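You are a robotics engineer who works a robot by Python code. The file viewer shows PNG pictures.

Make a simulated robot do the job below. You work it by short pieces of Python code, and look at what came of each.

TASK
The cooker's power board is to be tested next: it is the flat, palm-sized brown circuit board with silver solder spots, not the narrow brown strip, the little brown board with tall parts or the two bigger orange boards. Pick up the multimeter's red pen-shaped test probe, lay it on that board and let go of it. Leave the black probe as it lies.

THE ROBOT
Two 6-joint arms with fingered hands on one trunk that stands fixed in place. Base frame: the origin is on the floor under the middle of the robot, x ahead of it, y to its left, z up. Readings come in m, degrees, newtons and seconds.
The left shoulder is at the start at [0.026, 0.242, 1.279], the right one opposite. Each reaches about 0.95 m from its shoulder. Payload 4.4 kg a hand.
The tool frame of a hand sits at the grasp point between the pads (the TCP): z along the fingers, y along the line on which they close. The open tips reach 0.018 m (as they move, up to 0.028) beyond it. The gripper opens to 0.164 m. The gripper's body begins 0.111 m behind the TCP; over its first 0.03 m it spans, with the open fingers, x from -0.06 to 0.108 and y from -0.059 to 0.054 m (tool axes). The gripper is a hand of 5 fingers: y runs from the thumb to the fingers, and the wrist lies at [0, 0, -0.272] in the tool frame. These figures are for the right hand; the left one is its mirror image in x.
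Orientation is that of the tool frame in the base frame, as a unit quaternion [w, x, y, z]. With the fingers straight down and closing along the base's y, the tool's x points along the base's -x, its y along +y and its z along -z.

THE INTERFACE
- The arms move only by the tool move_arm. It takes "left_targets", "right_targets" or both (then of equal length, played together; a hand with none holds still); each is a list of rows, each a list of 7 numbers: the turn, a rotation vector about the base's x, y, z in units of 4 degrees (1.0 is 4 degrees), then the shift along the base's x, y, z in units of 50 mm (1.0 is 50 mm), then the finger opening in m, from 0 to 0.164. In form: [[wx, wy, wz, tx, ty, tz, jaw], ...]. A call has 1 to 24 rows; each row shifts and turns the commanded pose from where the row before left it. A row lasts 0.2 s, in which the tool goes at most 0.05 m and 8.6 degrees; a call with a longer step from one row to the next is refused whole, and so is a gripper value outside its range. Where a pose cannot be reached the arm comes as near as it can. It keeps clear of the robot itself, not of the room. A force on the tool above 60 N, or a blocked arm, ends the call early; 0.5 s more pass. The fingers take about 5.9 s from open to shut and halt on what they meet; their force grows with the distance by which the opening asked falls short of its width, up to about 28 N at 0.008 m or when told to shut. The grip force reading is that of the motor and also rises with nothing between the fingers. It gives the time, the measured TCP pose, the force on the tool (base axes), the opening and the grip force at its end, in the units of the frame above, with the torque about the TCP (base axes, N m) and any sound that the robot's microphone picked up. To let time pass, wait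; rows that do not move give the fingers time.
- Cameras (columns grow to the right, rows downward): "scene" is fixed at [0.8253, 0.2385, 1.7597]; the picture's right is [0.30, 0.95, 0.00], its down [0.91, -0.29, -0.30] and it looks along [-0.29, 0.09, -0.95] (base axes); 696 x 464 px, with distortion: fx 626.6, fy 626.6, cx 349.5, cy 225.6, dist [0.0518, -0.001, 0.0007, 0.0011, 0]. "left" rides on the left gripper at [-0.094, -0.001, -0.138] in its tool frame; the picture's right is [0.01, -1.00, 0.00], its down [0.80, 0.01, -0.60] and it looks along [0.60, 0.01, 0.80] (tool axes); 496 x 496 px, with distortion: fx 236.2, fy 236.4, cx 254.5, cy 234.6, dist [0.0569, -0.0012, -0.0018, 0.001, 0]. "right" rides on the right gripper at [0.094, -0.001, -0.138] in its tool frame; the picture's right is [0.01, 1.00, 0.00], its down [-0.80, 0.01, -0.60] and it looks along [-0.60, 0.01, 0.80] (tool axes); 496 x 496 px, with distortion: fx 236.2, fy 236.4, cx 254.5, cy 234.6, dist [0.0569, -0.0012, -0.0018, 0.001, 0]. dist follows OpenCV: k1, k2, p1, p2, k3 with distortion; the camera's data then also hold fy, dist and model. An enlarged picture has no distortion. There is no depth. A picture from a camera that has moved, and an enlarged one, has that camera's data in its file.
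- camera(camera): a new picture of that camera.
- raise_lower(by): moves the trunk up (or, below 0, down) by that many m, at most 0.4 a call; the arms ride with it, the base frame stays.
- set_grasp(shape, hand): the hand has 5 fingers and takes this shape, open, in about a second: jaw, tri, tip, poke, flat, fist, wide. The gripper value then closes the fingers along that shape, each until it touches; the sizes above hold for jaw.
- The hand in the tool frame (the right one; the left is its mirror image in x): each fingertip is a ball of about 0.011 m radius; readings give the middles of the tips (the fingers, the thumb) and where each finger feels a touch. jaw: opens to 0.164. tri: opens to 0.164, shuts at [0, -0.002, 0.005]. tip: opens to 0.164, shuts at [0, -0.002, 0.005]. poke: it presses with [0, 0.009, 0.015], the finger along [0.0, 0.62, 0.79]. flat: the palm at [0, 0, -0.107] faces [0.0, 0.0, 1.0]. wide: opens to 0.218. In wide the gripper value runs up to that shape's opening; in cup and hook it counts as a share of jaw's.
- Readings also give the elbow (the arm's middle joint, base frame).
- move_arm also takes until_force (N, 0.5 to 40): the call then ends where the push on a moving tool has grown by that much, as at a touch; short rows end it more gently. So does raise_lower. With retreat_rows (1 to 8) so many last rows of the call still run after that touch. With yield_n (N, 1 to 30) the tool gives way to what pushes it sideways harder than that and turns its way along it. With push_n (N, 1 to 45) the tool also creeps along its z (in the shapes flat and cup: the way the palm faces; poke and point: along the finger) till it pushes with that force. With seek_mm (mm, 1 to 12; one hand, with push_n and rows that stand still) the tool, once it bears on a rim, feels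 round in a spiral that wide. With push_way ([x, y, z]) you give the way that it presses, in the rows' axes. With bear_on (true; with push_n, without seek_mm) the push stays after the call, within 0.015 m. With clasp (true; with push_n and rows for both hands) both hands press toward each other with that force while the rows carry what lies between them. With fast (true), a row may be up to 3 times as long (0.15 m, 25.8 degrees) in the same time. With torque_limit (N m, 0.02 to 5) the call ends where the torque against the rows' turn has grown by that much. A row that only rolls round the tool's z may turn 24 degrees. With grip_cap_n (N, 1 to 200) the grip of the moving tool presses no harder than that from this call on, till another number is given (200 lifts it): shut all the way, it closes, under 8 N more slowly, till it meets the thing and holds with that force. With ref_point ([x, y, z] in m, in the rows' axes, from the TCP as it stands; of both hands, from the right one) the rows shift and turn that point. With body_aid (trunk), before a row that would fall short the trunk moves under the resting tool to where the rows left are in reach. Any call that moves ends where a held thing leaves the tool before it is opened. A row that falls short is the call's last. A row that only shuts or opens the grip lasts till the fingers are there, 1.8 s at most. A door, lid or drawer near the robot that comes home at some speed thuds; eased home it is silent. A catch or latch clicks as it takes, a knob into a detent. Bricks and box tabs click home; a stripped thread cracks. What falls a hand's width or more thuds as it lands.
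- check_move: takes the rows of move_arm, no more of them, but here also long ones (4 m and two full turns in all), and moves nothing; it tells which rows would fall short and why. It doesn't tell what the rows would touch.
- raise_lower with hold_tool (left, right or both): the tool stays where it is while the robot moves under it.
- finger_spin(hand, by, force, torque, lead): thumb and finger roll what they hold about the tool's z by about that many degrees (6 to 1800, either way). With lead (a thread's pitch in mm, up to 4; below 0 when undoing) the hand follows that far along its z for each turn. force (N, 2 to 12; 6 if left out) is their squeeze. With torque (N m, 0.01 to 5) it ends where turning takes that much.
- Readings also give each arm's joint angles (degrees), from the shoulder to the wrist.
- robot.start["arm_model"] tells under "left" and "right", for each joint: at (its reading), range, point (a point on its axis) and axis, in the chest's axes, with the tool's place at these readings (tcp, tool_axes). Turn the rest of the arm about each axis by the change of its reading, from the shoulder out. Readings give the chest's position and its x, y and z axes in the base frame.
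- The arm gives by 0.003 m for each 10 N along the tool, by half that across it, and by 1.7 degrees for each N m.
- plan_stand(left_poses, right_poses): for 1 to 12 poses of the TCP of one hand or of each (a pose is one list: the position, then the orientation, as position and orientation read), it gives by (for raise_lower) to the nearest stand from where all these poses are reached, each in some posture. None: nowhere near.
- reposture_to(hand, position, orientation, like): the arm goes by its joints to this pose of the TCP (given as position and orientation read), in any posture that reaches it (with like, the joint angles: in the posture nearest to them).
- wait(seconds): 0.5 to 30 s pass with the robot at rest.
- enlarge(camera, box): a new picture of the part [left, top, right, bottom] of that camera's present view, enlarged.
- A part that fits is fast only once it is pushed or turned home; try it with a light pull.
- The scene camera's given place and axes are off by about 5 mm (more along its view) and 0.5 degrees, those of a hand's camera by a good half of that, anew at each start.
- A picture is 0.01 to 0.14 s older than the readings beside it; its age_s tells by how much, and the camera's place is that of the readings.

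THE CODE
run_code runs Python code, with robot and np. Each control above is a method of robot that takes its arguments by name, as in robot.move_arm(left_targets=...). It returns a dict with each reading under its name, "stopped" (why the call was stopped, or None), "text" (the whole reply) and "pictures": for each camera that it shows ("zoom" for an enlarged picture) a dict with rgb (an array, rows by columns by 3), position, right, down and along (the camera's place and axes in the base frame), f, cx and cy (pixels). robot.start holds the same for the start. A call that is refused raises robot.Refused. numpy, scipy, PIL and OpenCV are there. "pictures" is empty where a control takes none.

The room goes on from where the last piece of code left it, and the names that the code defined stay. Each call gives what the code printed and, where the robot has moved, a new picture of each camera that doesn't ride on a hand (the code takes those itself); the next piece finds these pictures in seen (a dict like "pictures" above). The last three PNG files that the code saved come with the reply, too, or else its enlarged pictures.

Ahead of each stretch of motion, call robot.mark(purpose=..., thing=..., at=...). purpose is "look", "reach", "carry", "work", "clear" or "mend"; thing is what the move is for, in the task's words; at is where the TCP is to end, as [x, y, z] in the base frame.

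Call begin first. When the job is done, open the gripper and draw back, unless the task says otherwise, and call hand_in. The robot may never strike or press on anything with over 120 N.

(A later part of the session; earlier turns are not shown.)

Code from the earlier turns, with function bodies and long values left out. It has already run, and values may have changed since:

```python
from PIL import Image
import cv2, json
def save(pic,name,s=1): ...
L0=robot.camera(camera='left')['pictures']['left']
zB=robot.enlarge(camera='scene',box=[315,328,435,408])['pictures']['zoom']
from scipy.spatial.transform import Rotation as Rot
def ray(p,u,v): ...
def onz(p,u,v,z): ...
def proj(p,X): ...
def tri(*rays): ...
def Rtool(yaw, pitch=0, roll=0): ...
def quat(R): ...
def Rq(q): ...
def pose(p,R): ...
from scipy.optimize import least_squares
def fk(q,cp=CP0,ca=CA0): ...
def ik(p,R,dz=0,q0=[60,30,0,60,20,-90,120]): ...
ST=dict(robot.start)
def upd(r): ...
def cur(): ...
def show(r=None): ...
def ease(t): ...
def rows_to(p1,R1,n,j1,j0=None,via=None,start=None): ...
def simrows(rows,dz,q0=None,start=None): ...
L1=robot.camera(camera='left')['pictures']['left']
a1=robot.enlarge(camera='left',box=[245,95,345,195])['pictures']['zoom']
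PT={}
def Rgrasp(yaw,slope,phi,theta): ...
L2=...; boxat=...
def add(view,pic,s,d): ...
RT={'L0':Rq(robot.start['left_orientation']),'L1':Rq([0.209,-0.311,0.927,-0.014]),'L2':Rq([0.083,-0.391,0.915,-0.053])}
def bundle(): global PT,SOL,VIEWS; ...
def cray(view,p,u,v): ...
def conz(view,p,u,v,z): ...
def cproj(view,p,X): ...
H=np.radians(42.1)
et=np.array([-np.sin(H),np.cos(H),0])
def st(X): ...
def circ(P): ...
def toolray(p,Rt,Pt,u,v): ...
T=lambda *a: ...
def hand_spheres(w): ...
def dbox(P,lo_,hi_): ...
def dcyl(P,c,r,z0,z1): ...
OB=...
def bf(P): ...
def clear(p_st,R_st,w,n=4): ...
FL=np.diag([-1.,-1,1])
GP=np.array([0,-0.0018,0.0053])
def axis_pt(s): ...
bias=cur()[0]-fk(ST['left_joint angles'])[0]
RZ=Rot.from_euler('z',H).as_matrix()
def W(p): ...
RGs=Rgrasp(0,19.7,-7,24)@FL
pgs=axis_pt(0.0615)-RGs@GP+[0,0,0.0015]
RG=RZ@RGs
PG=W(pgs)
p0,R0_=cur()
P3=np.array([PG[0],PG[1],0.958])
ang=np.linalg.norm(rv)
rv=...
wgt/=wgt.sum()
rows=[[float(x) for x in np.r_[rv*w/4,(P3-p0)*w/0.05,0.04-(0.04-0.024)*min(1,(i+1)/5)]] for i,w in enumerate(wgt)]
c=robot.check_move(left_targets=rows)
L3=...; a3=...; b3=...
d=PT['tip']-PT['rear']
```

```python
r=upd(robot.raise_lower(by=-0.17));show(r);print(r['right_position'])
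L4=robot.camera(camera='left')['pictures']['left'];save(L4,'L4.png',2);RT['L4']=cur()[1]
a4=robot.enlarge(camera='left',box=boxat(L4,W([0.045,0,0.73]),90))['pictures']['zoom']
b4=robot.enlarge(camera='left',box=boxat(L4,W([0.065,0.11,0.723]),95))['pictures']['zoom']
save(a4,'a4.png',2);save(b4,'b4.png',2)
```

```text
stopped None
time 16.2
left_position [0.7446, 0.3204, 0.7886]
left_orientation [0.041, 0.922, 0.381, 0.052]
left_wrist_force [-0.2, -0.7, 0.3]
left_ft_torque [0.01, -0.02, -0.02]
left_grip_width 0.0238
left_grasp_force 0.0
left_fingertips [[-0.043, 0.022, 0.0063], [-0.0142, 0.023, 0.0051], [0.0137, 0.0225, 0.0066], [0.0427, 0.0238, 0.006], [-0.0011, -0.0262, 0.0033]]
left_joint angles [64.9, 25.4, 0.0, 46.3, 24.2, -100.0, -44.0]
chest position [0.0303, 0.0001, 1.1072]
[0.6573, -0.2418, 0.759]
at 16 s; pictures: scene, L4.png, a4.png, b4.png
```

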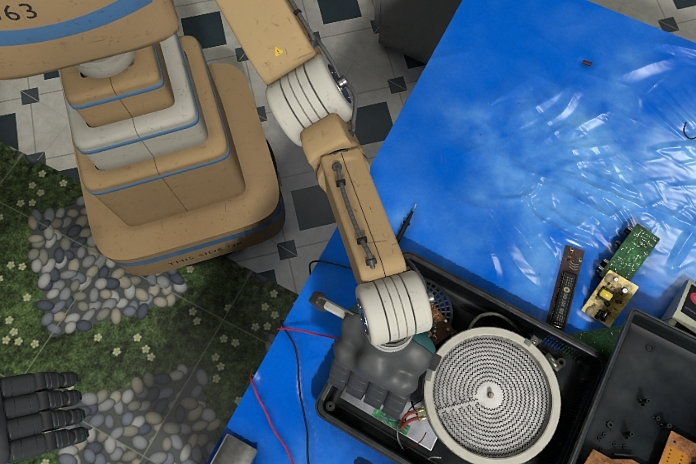

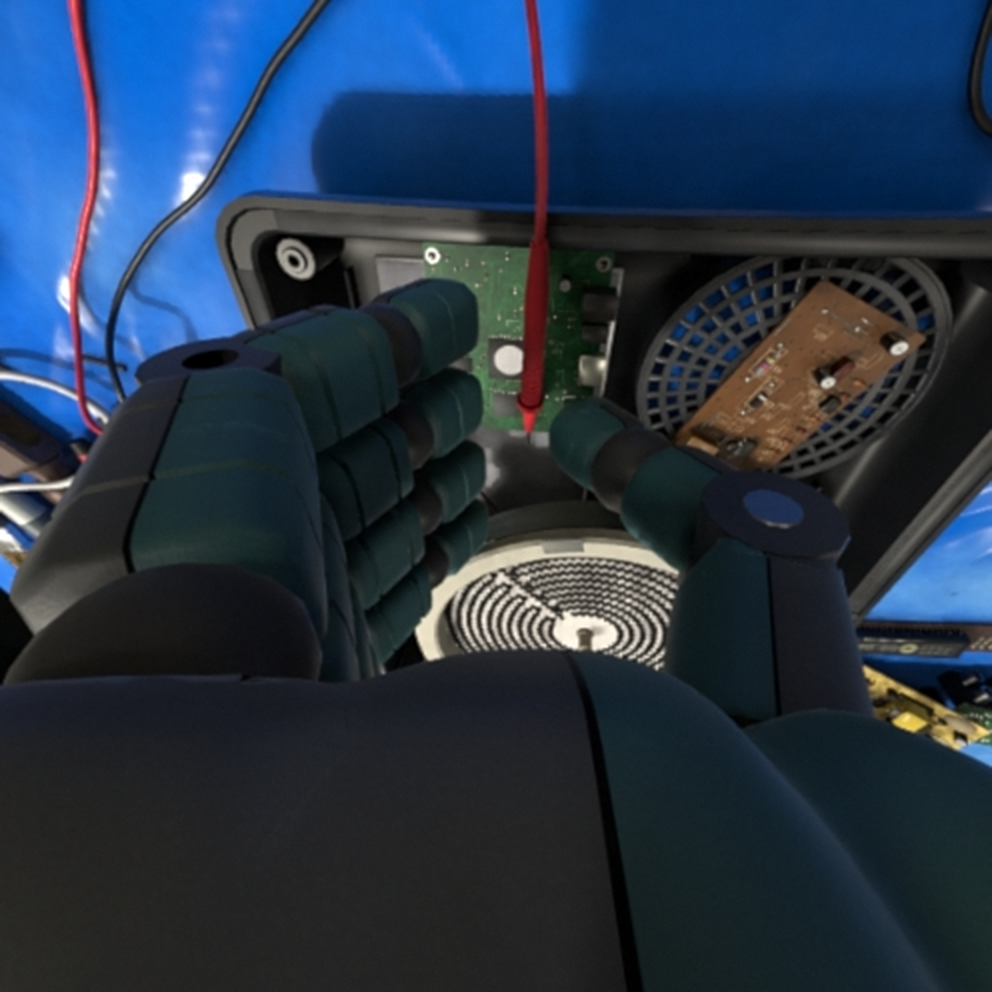

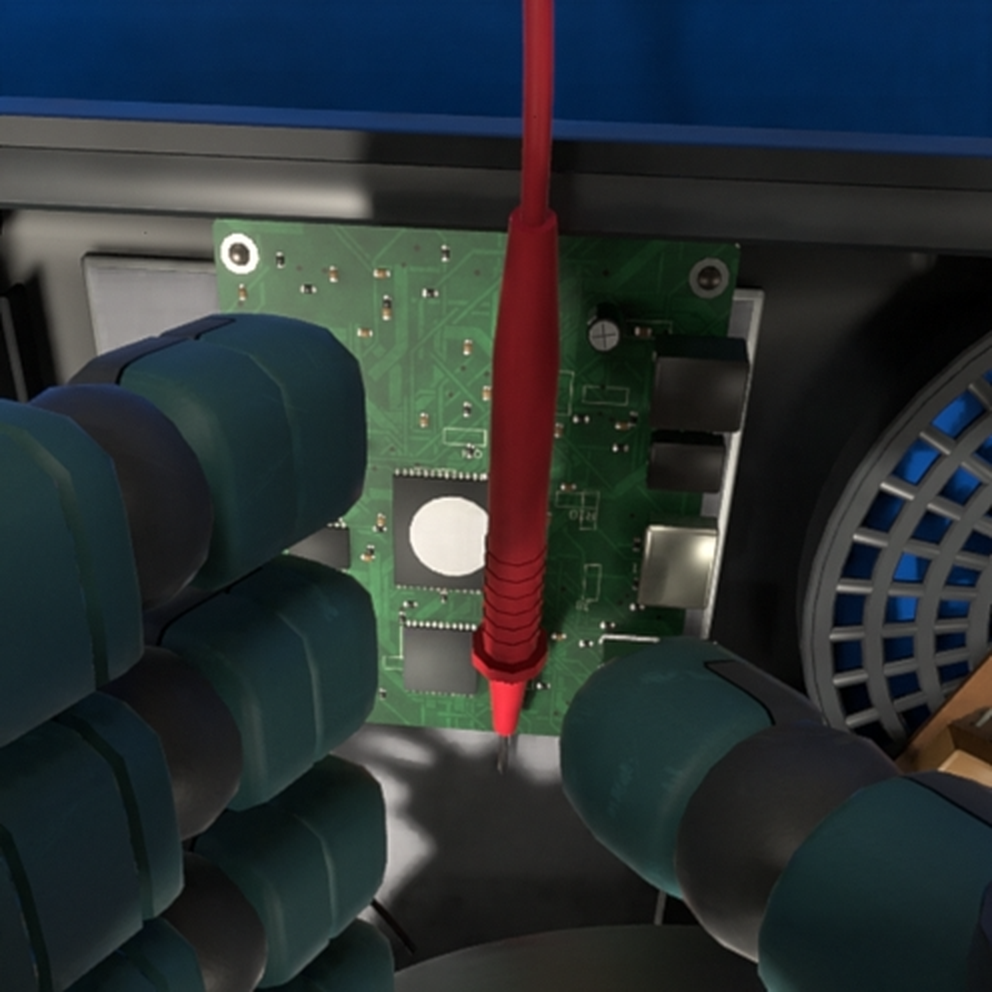

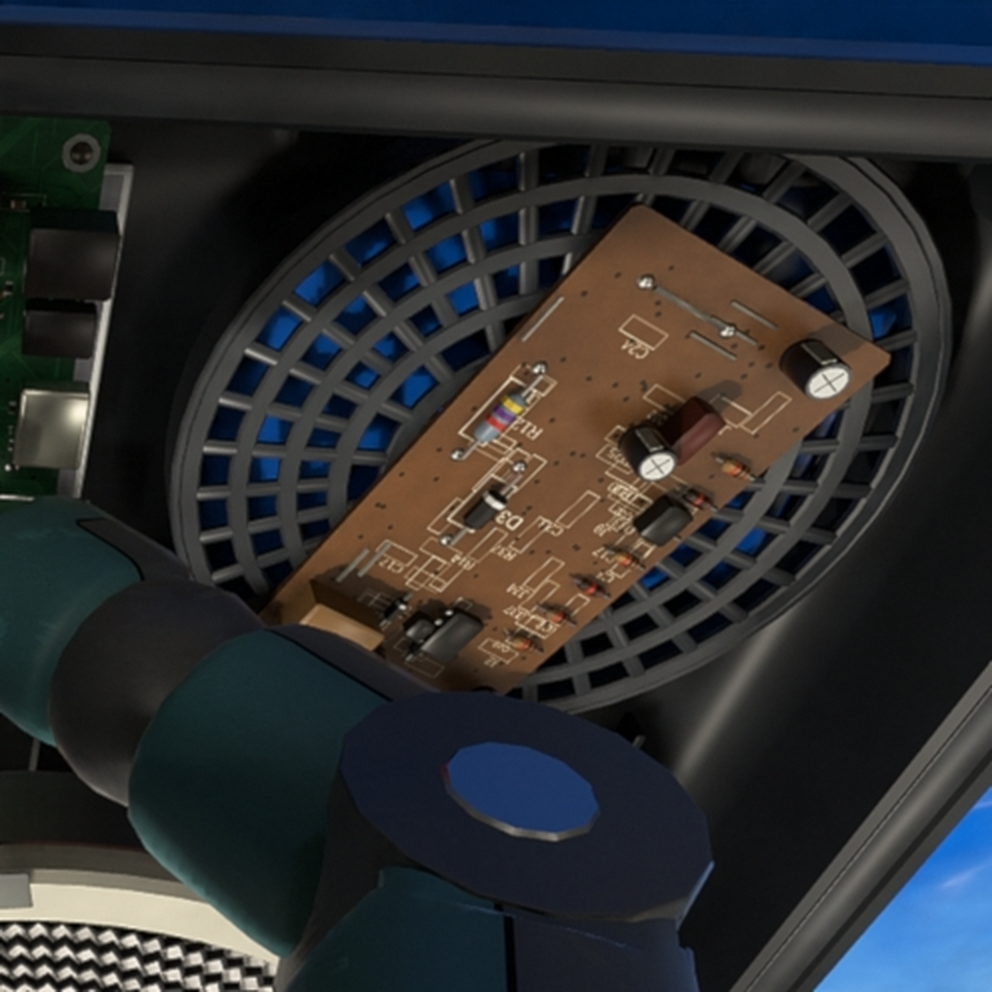

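```python
add('L4',a4,2,dict(rear=(534,217),tip=(502,773),collar=(509,654),scr1=(709,277),scr2=(239,253),cap1=(603,334),gc1=(741,241)))
add('L4',b4,2,dict(a=(892,357),b=(638,202),k1=(828,381),k2=(656,465),s1=(646,283),s2=(539,368),s3=(457,455),s4=(519,467),s5=(446,541)))
import io,contextlib
with contextlib.redirect_stdout(io.StringIO()) as o_: bundle()
for l in o_.getvalue().splitlines():
    if l.split()[0] in('rear','nose','tip','collar','scr1','scr2','cap1','a','b','c','d','k2','s3','clip1') or l.startswith('{'): print(l)
d=PT['tip']-PT['rear'];print(np.linalg.norm(d),np.degrees(np.arctan2(d[1],d[0])),np.degrees(np.arcsin(d[2]/np.linalg.norm(d))))
def overlay(view,pic,name,extra=()):
    im=cv2.resize(pic['rgb'],None,fx=2,fy=2,interpolation=cv2.INTER_CUBIC);im=(255*(im/255.)**0.65).astype(np.uint8)
    Pt,Rt=cur()
    for t in ST['left_fingertips']:
        X=Pt+Rt@np.array(t);v=X-pic['position']-SOL[view][:3];v/=np.linalg.norm(v);e1=np.cross(v,[0,0,1]);e1/=np.linalg.norm(e1);e2=np.cross(v,e1)
        pts=np.array([cproj(view,pic,X+0.011*(np.cos(a)*e1+np.sin(a)*e2))*2+0.5 for a in np.linspace(0,6.28,40)]).astype(np.int32)
        cv2.polylines(im,[pts],True,(255,255,0),1)
    for X in extra: cv2.circle(im,tuple(int(x) for x in cproj(view,pic,X)*2+0.5),3,(0,255,255),-1)
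    Image.fromarray(im).save(name)
overlay('L4',a4,'ov4.png',[PT[n] for n in('rear','collar','nose','tip')])
print(ST['chest axes'])
```

```text
rear [0.701  0.2842 0.7555] [0.6 0.4 2.6] [1.4 1.5 1.2 0.7]
nose [0.7763 0.3521 0.7198] [0.7 0.4 2.6] [0.4 0.5 0.2 0.8]
tip [0.7878 0.3622 0.7121] [0.7 0.5 2.6] [0.6 1.3 0.4 0.7 0.4]
collar [0.7594 0.3369 0.7276] [0.7 0.4 2.5] [1.2 0.3 0.4 1.1 0.2]
scr1 [0.6972 0.3148 0.7147] [0.6 0.4 2.6] [0.7 0.5 0.3 0.4]
scr2 [0.7463 0.2624 0.7147] [0.7 0.4 2.6] [0.7 0.2 0.7 1.2 0.2]
cap1 [0.7126 0.3085 0.7213] [0.6 0.4 2.6] [0.6 0.6 0.4 0.4]
a [0.6256 0.4227 0.7235] [0.7 0.6 2.6] [0.6 0.6 1.4 0.6]
b [0.642  0.3742 0.7233] [0.7 0.5 2.6] [1.3 0.7 0.2 0.3]
c [0.7397 0.4076 0.7228] [0.7 0.5 2.6] [2.8 1.6 1.2 0.8]
d [0.723  0.4555 0.7245] [0.7 0.6 2.6] [0.5 0.7 0.9 1.5]
k2 [0.6593 0.4113 0.7321] [0.7 0.5 2.5] [1.2 0.2 0.6 0.5 0.4]
s3 [0.6815 0.3949 0.7237] [0.6 0.5 2.5] [0.2 0.2 0.2 0.4 0.3]
clip1 [0.7685 0.3859 0.775 ] [0.7 0.4 2.5] [0.6 0.8 0.5]
{'L0': array([-0.0014,  0.0049,  0.0022, -0.0039, -0.0027,  0.003 ]), 'L1': array([-0.0046,  0.0022,  0.0003, -0.0039, -0.0053, -0.    ]), 'L2': array([-0.0047,  0.0026,  0.0013, -0.0013, -0.0047,  0.0033]), 'L3': array([ 0.004 , -0.0024,  0.0032,  0.0019,  0.0054,  0.0026]), 'L4': array([ 0.004 , -0.0021,  0.0029,  0.0006,  0.0052,  0.0038]), 'S': array([-0.0062,  0.0082,  0.0044, -0.0011,  0.0039,  0.0036]), 'mount': array([ 0.0015,  0.0047, -0.0022,  0.0046, -0.0025, -0.0029])}
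0.12449656390972702 41.954824144396106 -20.380155627853068
[[0.9963, 0.0, -0.0855], [0.0, 1.0, -0.0005], [0.0855, 0.0005, 0.9963]]
at 16 s; pictures: ov4.png
```

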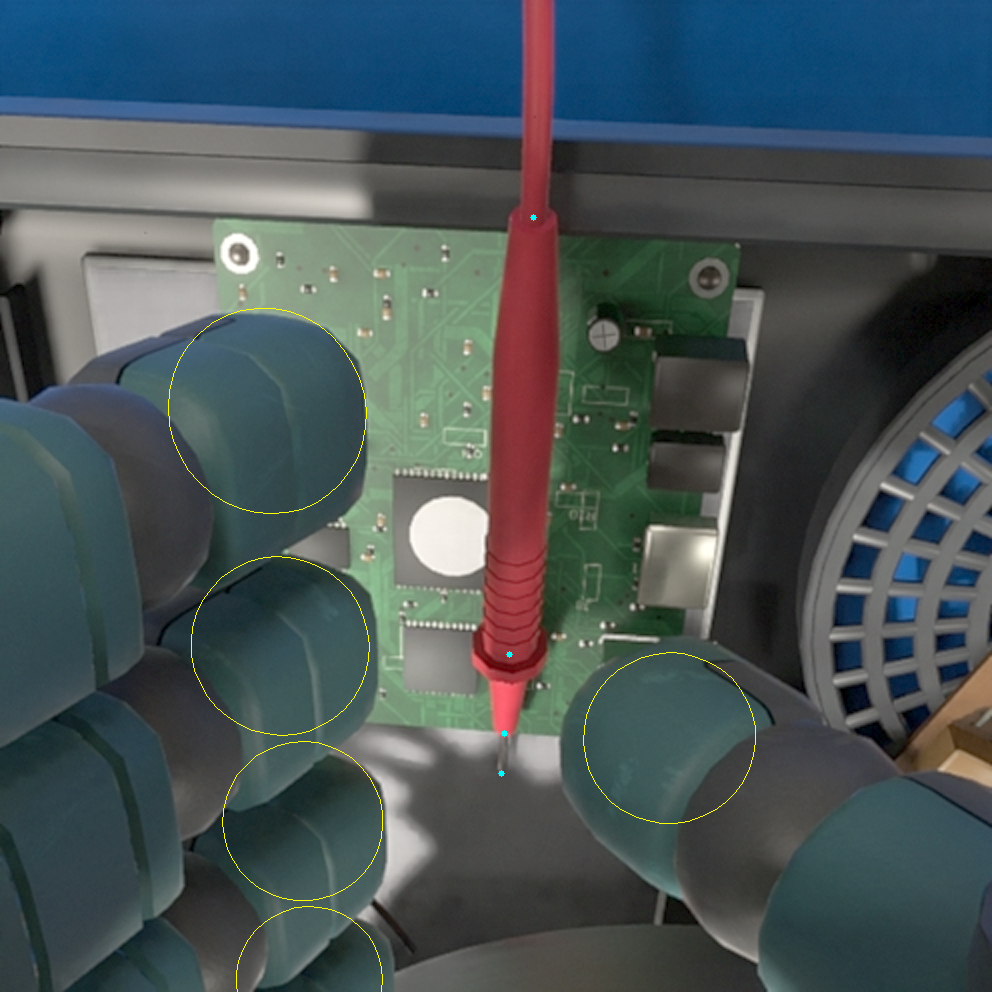

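```python
_hs=hand_spheres
def hand_spheres(w):
    S=_hs(w);m=S[:,4]==4;S[m,3]+=0.0027;S[m,1]+=0.0005;return S
GP=np.array([0,0,0.0053])
for phi,th in ((0,24),(-2,23),(-3,22),(-4,22),(-5,21),(-7,20)):
    R=Rgrasp(0,19.7,phi,th)@FL;p=axis_pt(0.061)-R@GP+[0,0,0.001]
    c=robot.check_move(left_targets=rows_to(W(p),RZ@R,8,0.019))
    print(phi,th,W(p),clear(p,R,0.019,5),c['text'][:60])
```

```text
0 24 [0.746  0.3248 0.7385] [(0.5, 'hdmi', 4), (1.3, 'rim', 0), (2.7, 'cap2', 1), (2.8, 'chip', 1), (2.8, 'green', 0)] every row is in reach
left fingertips at the last pose, as n
-2 23 [0.746  0.325  0.7385] [(-0.3, 'hdmi', 4), (2.2, 'rim', 0), (3.1, 'cap2', 1), (3.6, 'chip', 1), (4.2, 'green', 0)] every row is in reach
left fingertips at the last pose, as n
-3 22 [0.746  0.3251 0.7385] [(-0.6, 'hdmi', 4), (2.7, 'rim', 0), (3.5, 'cap2', 1), (4.2, 'chip', 1), (4.9, 'green', 4)] every row is in reach
left fingertips at the last pose, as n
-4 22 [0.7459 0.3252 0.7385] [(-1.0, 'hdmi', 4), (2.9, 'rim', 0), (3.7, 'cap2', 1), (4.5, 'chip', 1), (4.5, 'green', 4)] every row is in reach
left fingertips at the last pose, as n
-5 21 [0.7459 0.3253 0.7385] [(-1.4, 'hdmi', 4), (3.5, 'rim', 0), (4.0, 'cap2', 1), (4.1, 'green', 4), (5.1, 'chip', 1)] every row is in reach
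left fingertips at the last pose, as n
-7 20 [0.7459 0.3255 0.7385] [(-2.2, 'hdmi', 4), (3.3, 'green', 4), (4.1, 'rim', 0), (4.7, 'cap2', 1), (6.0, 'chip', 1)] every row is in reach
left fingertips at the last pose, as n
at 16 s; pictures: scene
```

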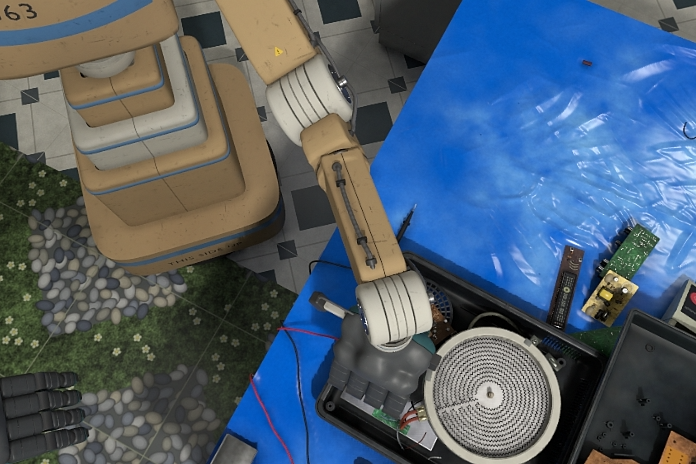

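```python
RGs=Rgrasp(0,19.7,-3,22.5)@FL;pgs=axis_pt(0.0615)-RGs@GP+[0,-0.0005,0.0012]
RG=RZ@RGs;PG=W(pgs);print(PG,quat(RG))
robot.mark(purpose='reach',thing='red test probe',at=[float(x) for x in PG])
rows=rows_to(PG,RG,10,0.019,via=[PG+[0,0,0.03]])
for i,x in enumerate(rows): x[6]=0.019
r=upd(robot.move_arm(left_targets=rows,until_force=4));show(r)
L5=robot.camera(camera='left')['pictures']['left'];RT['L5']=cur()[1]
def setview(v):
    m=SOL['mount'];R=cur()[1];RT[v]=R;SOL[v]=np.r_[R@m[:3],R@m[3:]]
setview('L5')
a5=robot.enlarge(camera='left',box=[170,110,350,290])['pictures']['zoom']
overlay('L5',a5,'ov5.png',[PT[n] for n in('rear','collar','nose','tip')])
Pt,Rt=cur()
for n in ('rear','collar','nose'): print(n,Rt.T@(PT[n]-Pt))
```

```text
[0.7466 0.325  0.7385] [0.014019535551982062, 0.9292842354842913, 0.3677470045266734, 0.03156585124690307]
stopped stopped in row 10 (left hand): the force on the tool changed by as much as was asked; the commanded pose now lies on the row's line, as far along as the tool got
time 19.1
left_position [0.7482, 0.3241, 0.7414]
left_orientation [0.014, 0.929, 0.368, 0.033]
left_wrist_force [0.2, -0.1, -0.4]
left_ft_torque [-0.02, 0.01, -0.02]
left_grip_width 0.0197
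left_grasp_force 0.1
left_fingertips [[-0.0429, 0.0206, 0.006], [-0.0147, 0.0215, 0.0058], [0.0138, 0.021, 0.0057], [0.0419, 0.0214, 0.0053], [0.0007, -0.0241, 0.0026]]
left_joint angles [68.3, 23.3, 0.0, 32.4, 20.2, -92.9, -48.5]
chest position [0.0307, 0.0001, 1.107]
rear [-0.0609 -0.0024 -0.0174]
collar [ 0.0162 -0.0023  0.0145]
nose [ 0.0385 -0.0023  0.0235]
at 19 s; pictures: scene, ov5.png
```

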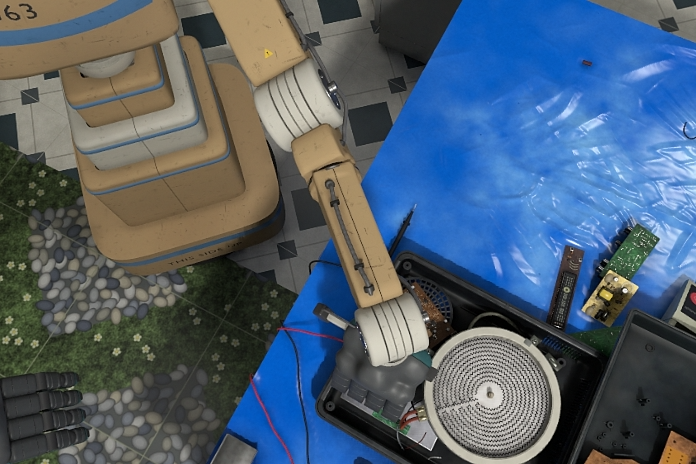

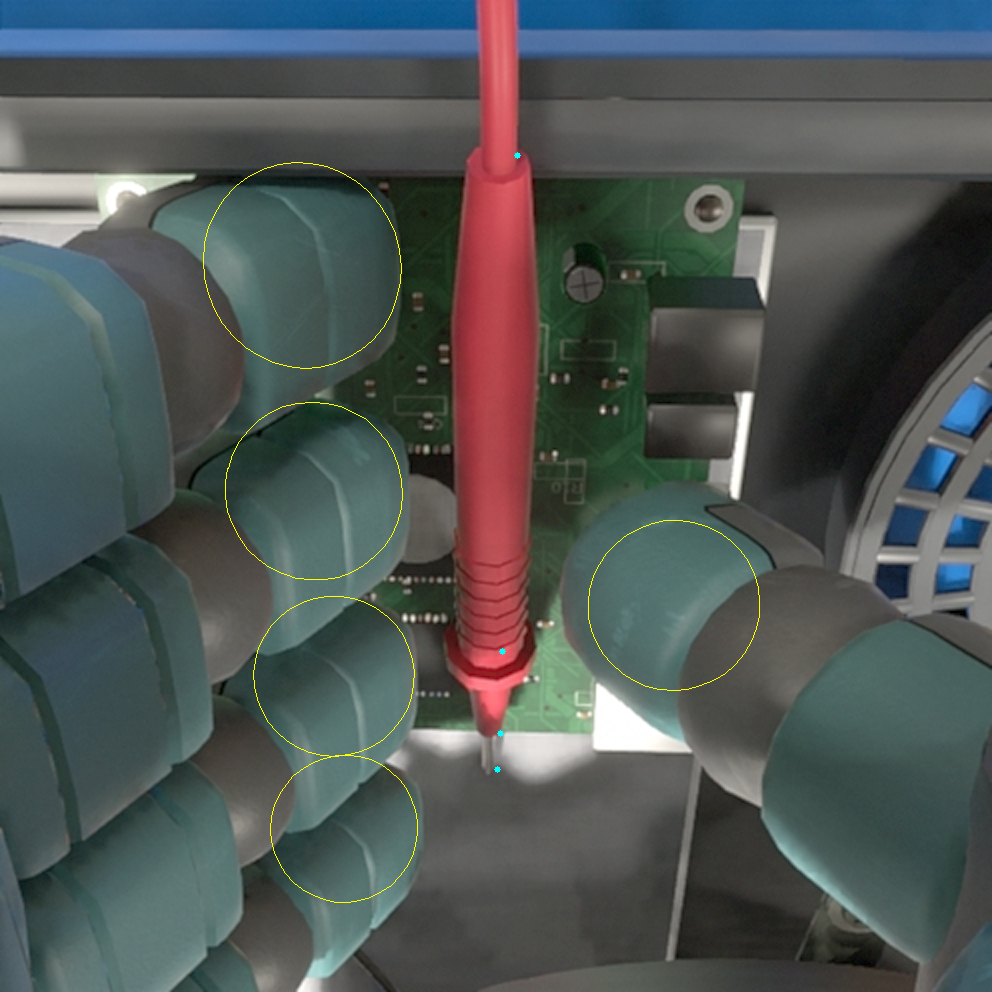

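```python
print(r['text'])
def pnp(view,pic,d,s=2):
    rs=[cray(view,pic,(u+.5)/s-.5,(v+.5)/s-.5) for u,v in d.values()];X=np.array([PT[n] for n in d])
    oo=np.array([a for a,b in rs]);dd=np.array([b for a,b in rs])
    def f(x):
        w=X-oo-x[:3];w/=np.linalg.norm(w,axis=1)[:,None]
        return np.r_[((w-Rot.from_rotvec(x[3:]).apply(dd))/0.0012).ravel(),x[:3]/0.0015,x[3:]/0.003]
    s_=least_squares(f,np.zeros(6),x_scale=0.001);return s_.x,np.linalg.norm(s_.fun[:-6].reshape(-1,3),axis=1)
x,res=pnp('L5',a5,dict(scr1=(709,208),cap1=(584,284),scr2=(127,201),eth3=(594,750),rear=(499,162),collar=(490,653),tip=(488,775)))
print(x,res)
for n in ('rear','collar','nose'): print(n,Rt.T@(PT[n]-Pt-x[:3]))
print('hdmi',st(T(('L1',a1,2,280,483),('L4',a4,2,646,527),('L3',a3,2,646,501),('S',zB,1.5,629,243))[0]))
```

```text
time: 19.1
left_position: [0.7482, 0.3241, 0.7414]
left_orientation: [0.014, 0.929, 0.368, 0.033]
left_wrist_force: [0.2, -0.1, -0.4]
left_ft_torque: [-0.02, 0.01, -0.02]
left_grip_width: 0.0197
left_grasp_force: 0.1
left_shape: tip
left_fingertips: [[-0.0429, 0.0206, 0.006], [-0.0147, 0.0215, 0.0058], [0.0138, 0.021, 0.0057], [0.0419, 0.0214, 0.0053], [0.0007, -0.0241, 0.0026]]
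left_joint angles: [68.3, 23.3, 0.0, 32.4, 20.2, -92.9, -48.5]
left_elbow: [0.3917, 0.3025, 1.0059]
right_position: [0.6585, -0.2423, 0.7568]
right_orientation: [-0.026, -0.001, 1.0, -0.001]
right_wrist_force: [0.0, 0.4, 0.4]
right_ft_torque: [-0.02, -0.01, -0.03]
right_grip_width: 0.1642
right_grasp_force: 0.1
right_shape: jaw
right_fingertips: [[0.0427, 0.0929, 0.0077], [0.014, 0.0933, 0.0071], [-0.0148, 0.0926, 0.0064], [-0.0433, 0.0925, 0.007], [0.0002, -0.0959, 0.0039]]
right_joint angles: [56.7, 16.4, 0.0, 63.6, 18.8, -116.8, -80.1]
right_elbow: [0.3551, -0.2869, 0.9286]
left joints allow a turn about the tool's z of: [120.0, -220.0]
trunk travel left (down, up): [-0.36, 0.381]
chest position: [0.0307, 0.0001, 1.107]
chest axes: [[0.9963, -0.0001, -0.0859], [0.0001, 1.0, -0.0005], [0.0859, 0.0005, 0.9963]]
stopped in row 10 (left hand): the force on the tool changed by as much as was asked; the commanded pose now lies on the row's line, as far along as the tool got
[-0.0014  0.0008  0.0003 -0.      0.0031  0.0002] [1.4192 1.4957 1.0597 0.5341 1.076  1.969  1.1517]
rear [-0.0604 -0.0009 -0.017 ]
collar [ 0.0167 -0.0009  0.0149]
nose [ 0.039  -0.0008  0.0239]
hdmi [0.0564 0.0211 0.7194]
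at 19 s; pictures: none, as the robot has not moved
```

```python
r=upd(robot.move_arm(left_targets=[[0,0,0,0,0,-0.02,0.016],[0,0,0,0,0,0,0.0],[0,0,0,0,0,0,0.0]],grip_cap_n=8));show(r)
print([l for l in r['text'].splitlines() if 'touch' in l or 'feel' in l])
setview('L6')
a6=robot.enlarge(camera='left',box=[170,110,350,290])['pictures']['zoom']
overlay('L6',a6,'ov6.png',[PT[n] for n in('rear','collar','nose','tip')])
```

```text
stopped None
time 21.1
left_position [0.7469, 0.3254, 0.7406]
left_orientation [0.014, 0.929, 0.368, 0.031]
left_wrist_force [0.5, -0.7, -0.7]
left_ft_torque [0.03, -0.01, 0.01]
left_grip_width 0.0029
left_grasp_force 8.2
left_fingertips [[-0.0435, 0.0124, 0.0073], [-0.0141, 0.0125, 0.0069], [0.0136, 0.0122, 0.0074], [0.0436, 0.0124, 0.0065], [-0.0003, -0.0154, 0.0035]]
left_joint angles [68.8, 23.3, 0.0, 31.2, 20.1, -92.4, -48.9]
chest position [0.0308, -0.0, 1.107]
left_touch [None, [-0.0129, 0.0043, 0.0039], [0.0163, 0.005, 0.0109], None, [-0.0014, -0.0041, 0.0076]]
['left_touch: [-, [-0.0129, 0.0043, 0.0039], [0.0163, 0.005, 0.0109], -, [-0.0014, -0.0041, 0.0076]]']
at 21 s; pictures: scene, ov6.png
```

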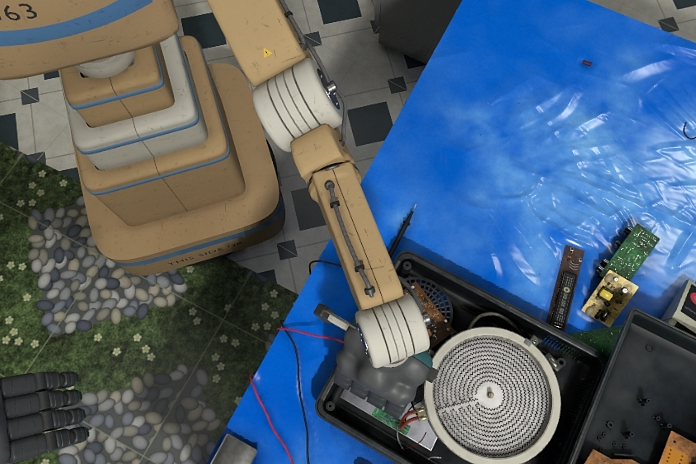

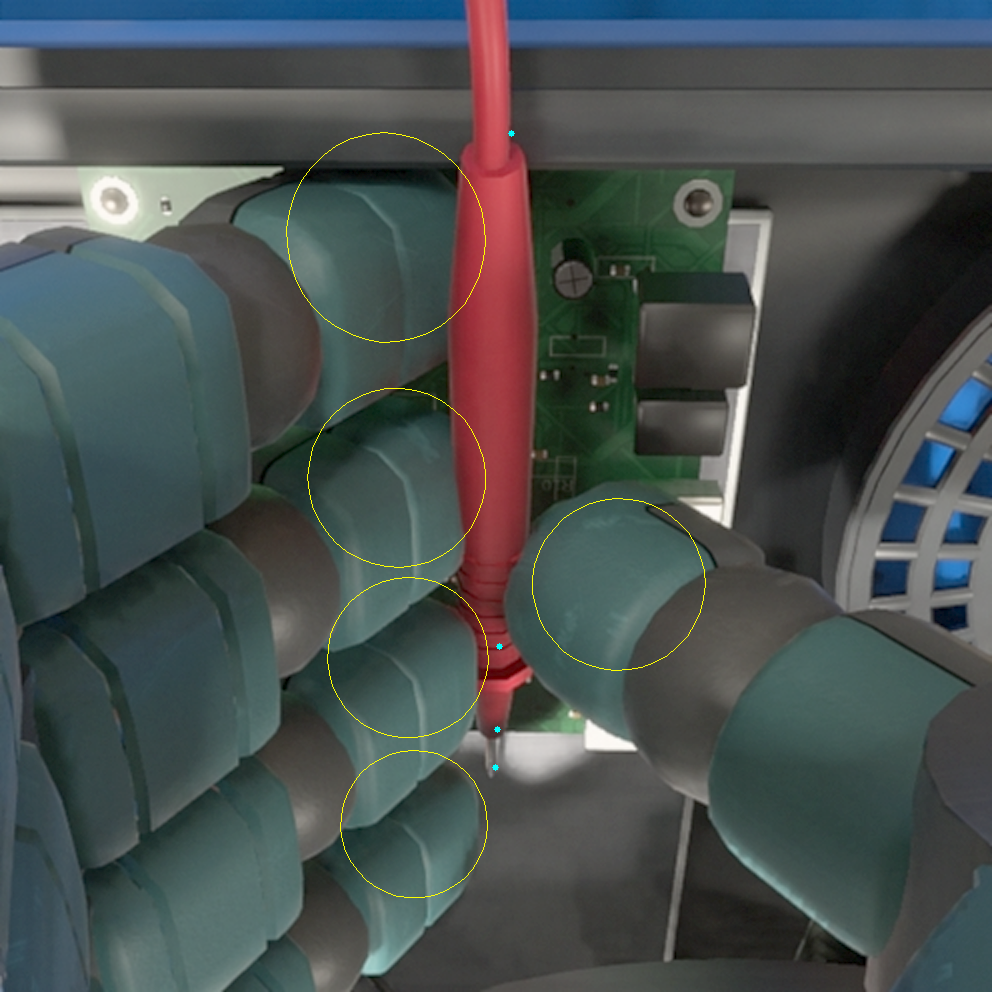

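```python
robot.mark(purpose='carry',thing='red test probe to the power board',at=[float(x) for x in W([0.075,0.11,0.75])])
p0,R0_=cur()
r=upd(robot.move_arm(left_targets=rows_to(p0+[0,0,0.058]+et*0.01,R0_,7,0.0,j0=0.0,via=[p0+[0,0,0.04]])));show(r)
setview('L7')
L7=robot.camera(camera='left')['pictures']['left'];save(L7,'L7.png',2)
s7=robot.enlarge(camera='scene',box=[200,250,440,410])['pictures']['zoom'];save(s7,'s7.png',1.5)
R7=robot.camera(camera='right')['pictures']['right'];save(R7,'R7.png',2)
```

```text
stopped None
time 23.6
left_position [0.7399, 0.3316, 0.798]
left_orientation [0.015, 0.929, 0.368, 0.03]
left_wrist_force [0.1, 0.5, 0.1]
left_ft_torque [-0.02, 0.01, 0.0]
left_grip_width 0.0028
left_grasp_force 8.2
left_fingertips [[-0.0435, 0.0124, 0.0073], [-0.0141, 0.0125, 0.0069], [0.0136, 0.0122, 0.0074], [0.0436, 0.0124, 0.0065], [-0.0003, -0.0154, 0.0035]]
left_joint angles [68.9, 25.7, 0.0, 40.1, 21.7, -101.5, -47.5]
chest position [0.0304, -0.0, 1.1065]
left_touch [None, [-0.0134, 0.0047, 0.0036], [0.0161, 0.0048, 0.0119], None, [-0.0014, -0.0049, 0.0071]]
at 24 s; pictures: scene, L7.png, s7.png, R7.png
```

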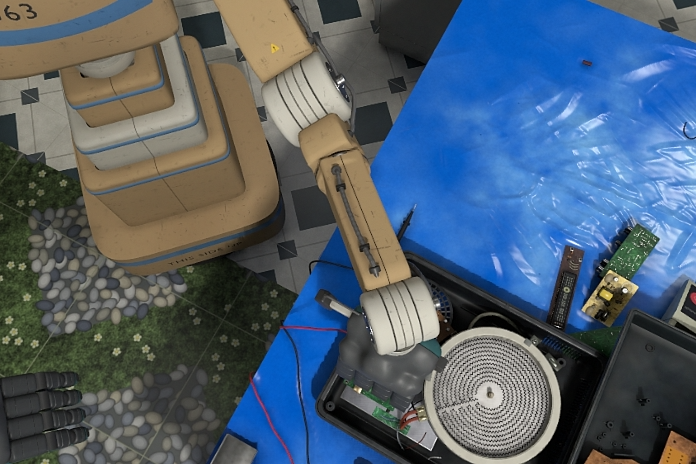

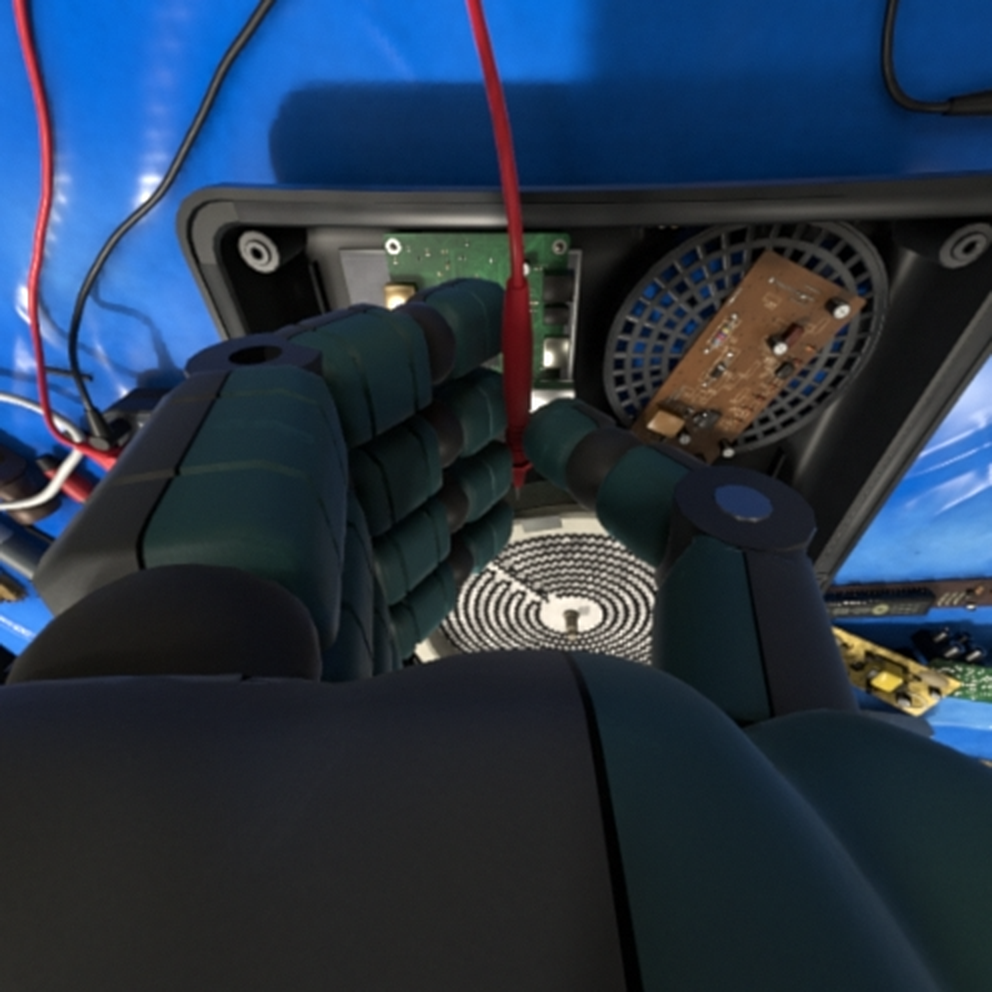

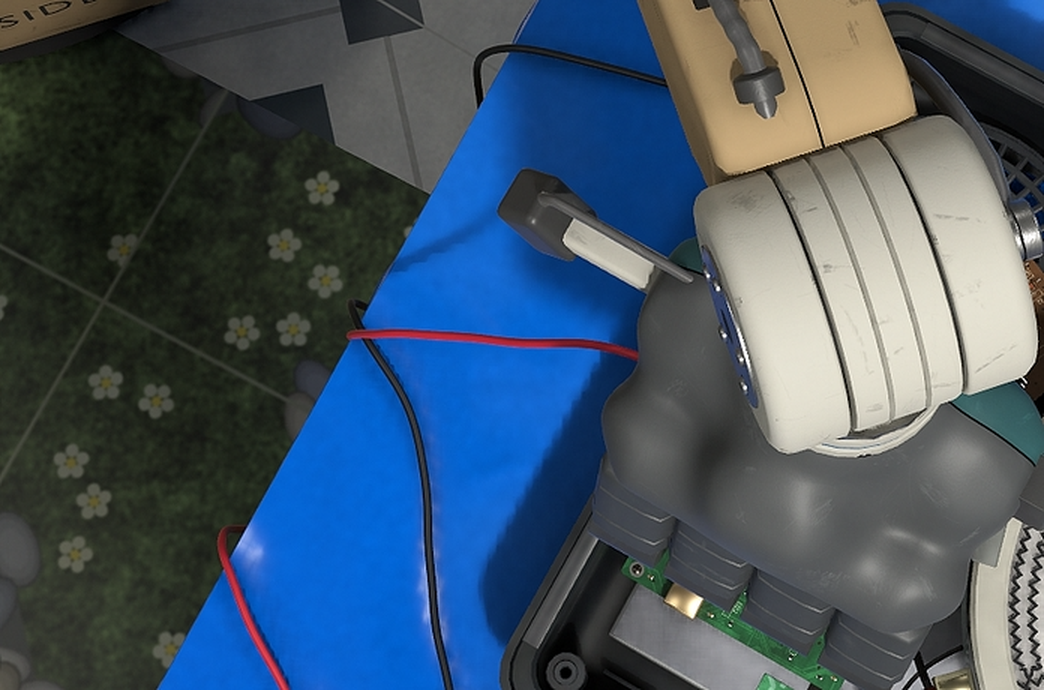

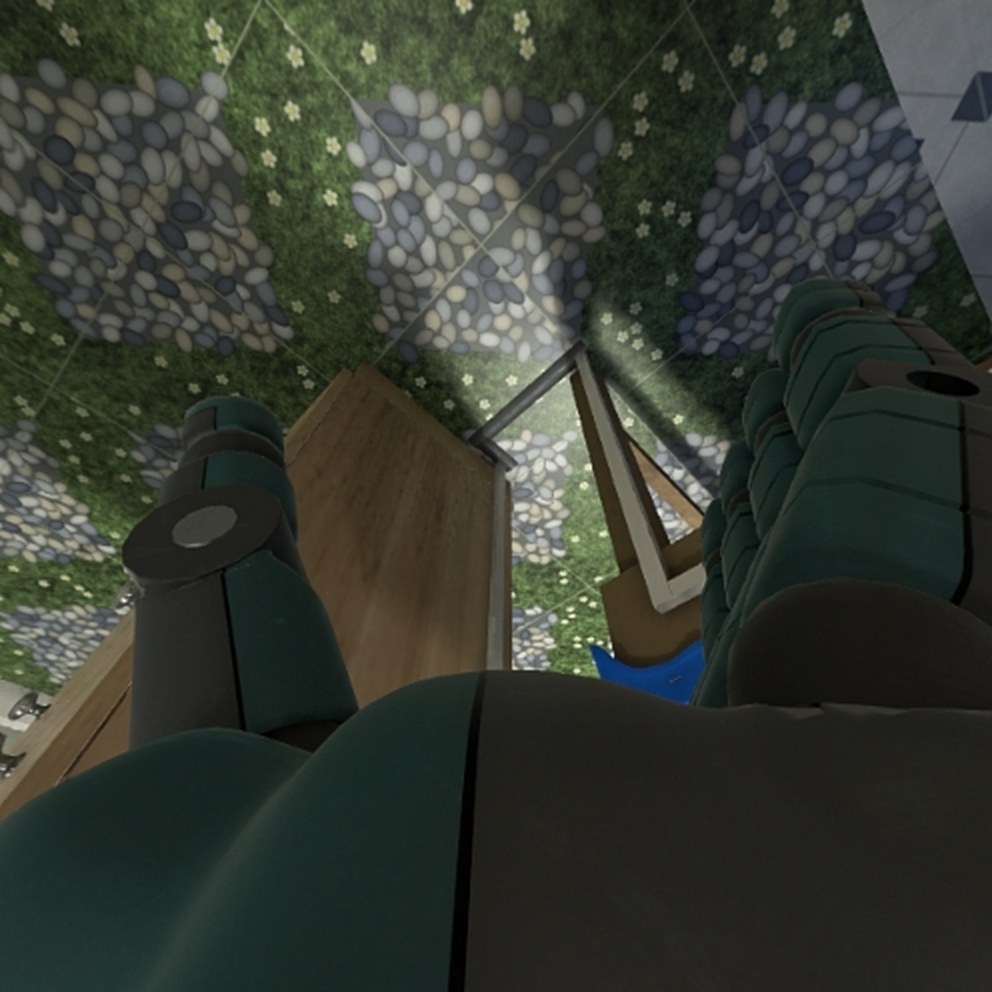

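```python
a7=robot.enlarge(camera='left',box=[170,110,350,290])['pictures']['zoom']
Pt,Rt=cur()
A0=np.array([0,0,0.0085]);AD=np.array([np.cos(np.radians(22.5)),0,np.sin(np.radians(22.5))])
def probe_pts(aa): return A0+np.outer(np.array(aa)-0.0650,AD)
overlay('L7',a7,'ov7.png',[Pt+Rt@x for x in probe_pts([0,0.0835,0.1075,0.1245])])
aa=np.linspace(0,0.1245,50);rr=np.interp(aa,[0,0.02,0.081,0.082,0.086,0.087,0.1075,0.108,0.1245],[.003,.0049,.0047,.0068,.0068,.004,.002,.001,.0005])
def pclear(p,R,n=3):
    P=probe_pts(aa)@R.T+p;out=[]
    for k,f in OB.items():
        d=f(P)-rr;i=d.argmin();out.append((round(float(d[i])*1000,1),k,round(float(aa[i]),3)))
    return sorted(out)[:n]
for hd in (20,25,30):
 for slope in (4,8,12):
  for phi in (-12,-20,-28):
    R=Rgrasp(hd,slope,phi,22.5)@FL
    for s in np.arange(0.086,0.06,-0.001):
        p=np.array([s,0.114,0.742])-R@A0
        if min(x[0] for x in clear(p,R,0.016,30) if x[1]=='heater')>2.5: break
    for z in np.arange(0.735,0.76,0.001):
        p=np.array([s,0.114,z])-R@A0
        if min([x[0] for w in (0.004,0.016) for x in clear(p,R,w,30) if x[1]!='heater'])>1.5 and pclear(p,R)[0][0]>0: break
    print(hd,slope,phi,round(s,3),round(z,3),clear(p,R,0.016,3),pclear(p,R,2))
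```

```text
20 4 -12 0.078 0.743 [(3.0, 'grille', 0), (3.1, 'heater', 3), (5.5, 'k2', 4)] [(7.6, 'k3', 0.097), (11.9, 'brown', 0.084)]
20 4 -20 0.083 0.743 [(2.5, 'brown', 4), (2.7, 'lrim', 4), (3.2, 'heater', 3)] [(6.1, 'k3', 0.086), (11.9, 'brown', 0.084)]
20 4 -28 0.086 0.752 [(1.8, 'lrim', 4), (4.6, 'heater', 3), (8.5, 'brown', 4)] [(13.4, 'k3', 0.084), (14.4, 'heater', 0.124)]
20 8 -12 0.076 0.74 [(2.3, 'heater', 3), (2.6, 'k2', 4), (2.7, 'brown', 4)] [(3.6, 'k3', 0.099), (7.6, 'brown', 0.084)]
20 8 -20 0.081 0.742 [(1.7, 'brown', 4), (2.5, 'lrim', 4), (3.0, 'heater', 3)] [(4.3, 'k3', 0.097), (9.6, 'brown', 0.084)]
20 8 -28 0.086 0.751 [(1.8, 'lrim', 4), (3.7, 'heater', 3), (7.6, 'brown', 4)] [(11.2, 'k3', 0.084), (14.8, 'heater', 0.124)]
20 12 -12 0.073 0.742 [(2.2, 'k2', 4), (3.0, 'heater', 3), (4.9, 'brown', 4)] [(4.2, 'k3', 0.104), (8.3, 'brown', 0.084)]
20 12 -20 0.079 0.742 [(1.8, 'brown', 4), (2.8, 'heater', 3), (3.0, 'lrim', 4)] [(2.8, 'k3', 0.099), (8.3, 'brown', 0.084)]
20 12 -28 0.085 0.75 [(1.6, 'lrim', 4), (3.4, 'heater', 3), (6.8, 'brown', 4)] [(9.3, 'k3', 0.086), (16.1, 'k4', 0.099)]
25 4 -12 0.08 0.743 [(2.9, 'heater', 3), (3.0, 'grille', 0), (5.3, 'k2', 4)] [(8.4, 'k3', 0.094), (11.9, 'brown', 0.084)]
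25 4 -20 0.086 0.743 [(2.5, 'brown', 4), (2.8, 'heater', 3), (4.5, 'grille', 4)] [(5.3, 'k3', 0.084), (11.9, 'brown', 0.084)]
25 4 -28 0.086 0.75 [(1.9, 'lrim', 4), (6.5, 'brown', 4), (7.3, 'heater', 3)] [(11.8, 'k3', 0.084), (18.9, 'brown', 0.084)]
25 8 -12 0.077 0.74 [(1.7, 'k2', 4), (2.7, 'brown', 4), (2.8, 'heater', 3)] [(5.7, 'k3', 0.097), (7.6, 'brown', 0.084)]
25 8 -20 0.084 0.742 [(1.7, 'brown', 4), (2.7, 'heater', 3), (3.7, 'grille', 4)] [(4.3, 'k3', 0.086), (9.6, 'brown', 0.084)]
25 8 -28 0.086 0.749 [(1.9, 'lrim', 4), (5.6, 'brown', 4), (6.5, 'heater', 3)] [(9.6, 'k3', 0.084), (16.6, 'brown', 0.084)]
25 12 -12 0.075 0.742 [(1.9, 'k2', 4), (2.7, 'heater', 3), (4.9, 'brown', 4)] [(6.3, 'k3', 0.099), (8.3, 'brown', 0.084)]
25 12 -20 0.082 0.742 [(1.8, 'brown', 4), (2.6, 'heater', 3), (3.8, 'grille', 4)] [(3.9, 'k3', 0.094), (8.3, 'brown', 0.084)]
25 12 -28 0.086 0.748 [(1.7, 'lrim', 4), (4.8, 'brown', 4), (5.3, 'heater', 3)] [(7.6, 'k3', 0.084), (14.3, 'brown', 0.084)]
30 4 -12 0.082 0.743 [(3.0, 'grille', 0), (3.1, 'heater', 3), (5.1, 'k2', 4)] [(8.3, 'k3', 0.086), (11.9, 'brown', 0.084)]
30 4 -20 0.086 0.743 [(2.5, 'brown', 4), (4.5, 'grille', 4), (5.0, 'heater', 3)] [(6.0, 'k3', 0.084), (11.9, 'brown', 0.084)]
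30 4 -28 0.086 0.748 [(2.2, 'lrim', 4), (4.5, 'brown', 4), (6.5, 'grille', 4)] [(10.4, 'k3', 0.084), (16.9, 'brown', 0.084)]
30 8 -12 0.079 0.741 [(1.9, 'k2', 4), (3.1, 'heater', 3), (3.7, 'brown', 4)] [(7.6, 'k3', 0.094), (8.6, 'brown', 0.084)]
30 8 -20 0.086 0.742 [(1.7, 'brown', 4), (3.6, 'heater', 3), (3.7, 'grille', 4)] [(4.2, 'k3', 0.084), (9.6, 'brown', 0.084)]
30 8 -28 0.086 0.747 [(2.0, 'lrim', 4), (3.6, 'brown', 4), (5.6, 'grille', 4)] [(8.3, 'k3', 0.084), (14.6, 'brown', 0.084)]
30 12 -12 0.077 0.743 [(2.2, 'k2', 4), (3.3, 'heater', 3), (5.9, 'brown', 4)] [(8.5, 'k3', 0.097), (9.3, 'brown', 0.084)]
30 12 -20 0.085 0.742 [(1.8, 'brown', 4), (2.7, 'heater', 3), (3.8, 'grille', 4)] [(3.8, 'k3', 0.086), (8.3, 'brown', 0.084)]
30 12 -28 0.086 0.746 [(1.8, 'lrim', 4), (2.8, 'brown', 4), (4.8, 'grille', 4)] [(6.4, 'k3', 0.084), (12.3, 'brown', 0.084)]
at 24 s; pictures: ov7.png
```

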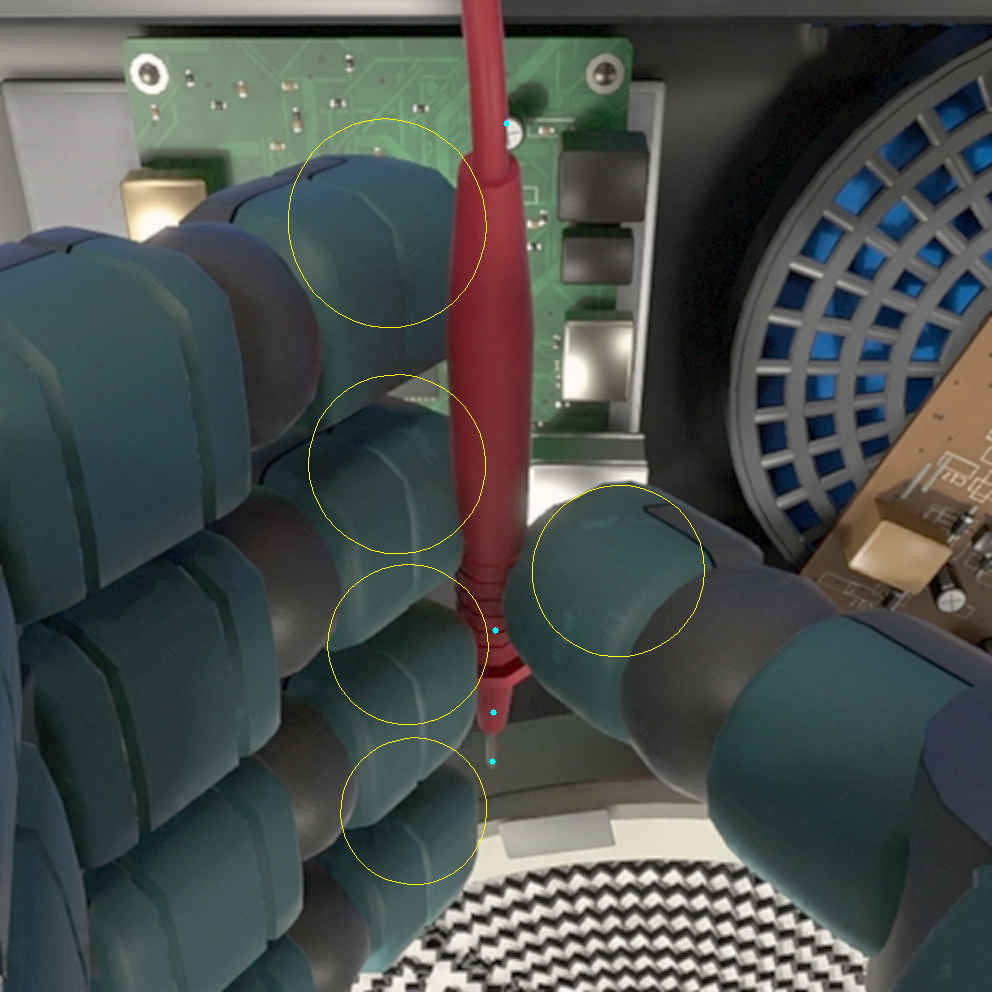

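```python
for n,p,P,q in (('L0',L0,[0.3744,0.4327,0.9496],[-0.001,-0.001,1.0,-0.001]),('L1',L1,[0.6272,0.3459,0.9528],[0.209,-0.311,0.927,-0.014]),('L2',L2,[0.7523,0.3168,0.9608],[0.083,-0.391,0.915,-0.053]),
  ('L3',L3,[0.7463,0.3196,0.9574],[0.04,0.923,0.38,0.05]),('L4',L4,[0.7446,0.3204,0.7886],[0.041,0.922,0.381,0.052]),('a5',a5,[0.7482,0.3241,0.7414],[0.014,0.929,0.368,0.033]),
  ('a6',a6,[0.7469,0.3254,0.7406],[0.014,0.929,0.368,0.031]),('L7',L7,[0.7399,0.3316,0.798],[0.015,0.929,0.368,0.03]),('a7',a7,[0.7399,0.3316,0.798],[0.015,0.929,0.368,0.03])):
    R=Rq(q);print(n,R.T@(p['position']-P),R.T@p['along'])
x,res=pnp('L7',a7,dict(scr1=(604,74),scr2=(149,74),k5=(950,600)));print(x,res)
```

```text
L0 [-0.094  -0.0021 -0.1392] [0.5997 0.0088 0.8002]
L1 [-0.0944 -0.002  -0.1393] [0.5984 0.0084 0.8011]
L2 [-0.0928 -0.0003 -0.136 ] [0.5992 0.0071 0.8006]
L3 [-0.0951 -0.0042 -0.1363] [0.5995 0.0083 0.8002]
L4 [-0.0937 -0.0027 -0.1384] [0.5983 0.0073 0.8013]
a5 [-0.0949 -0.0025 -0.1379] [0.5991 0.0088 0.8007]
a6 [-0.0927 -0.0013 -0.1369] [0.5997 0.0097 0.8002]
L7 [-0.0921 -0.0009 -0.1381] [0.6023 0.0075 0.7983]
a7 [-0.0921 -0.0009 -0.1381] [0.6023 0.0075 0.7983]
[-0.0032  0.0001 -0.0006  0.0004  0.0034 -0.0033] [1.3513 0.1695 1.1358]
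at 24 s; pictures: none, as the robot has not moved
```

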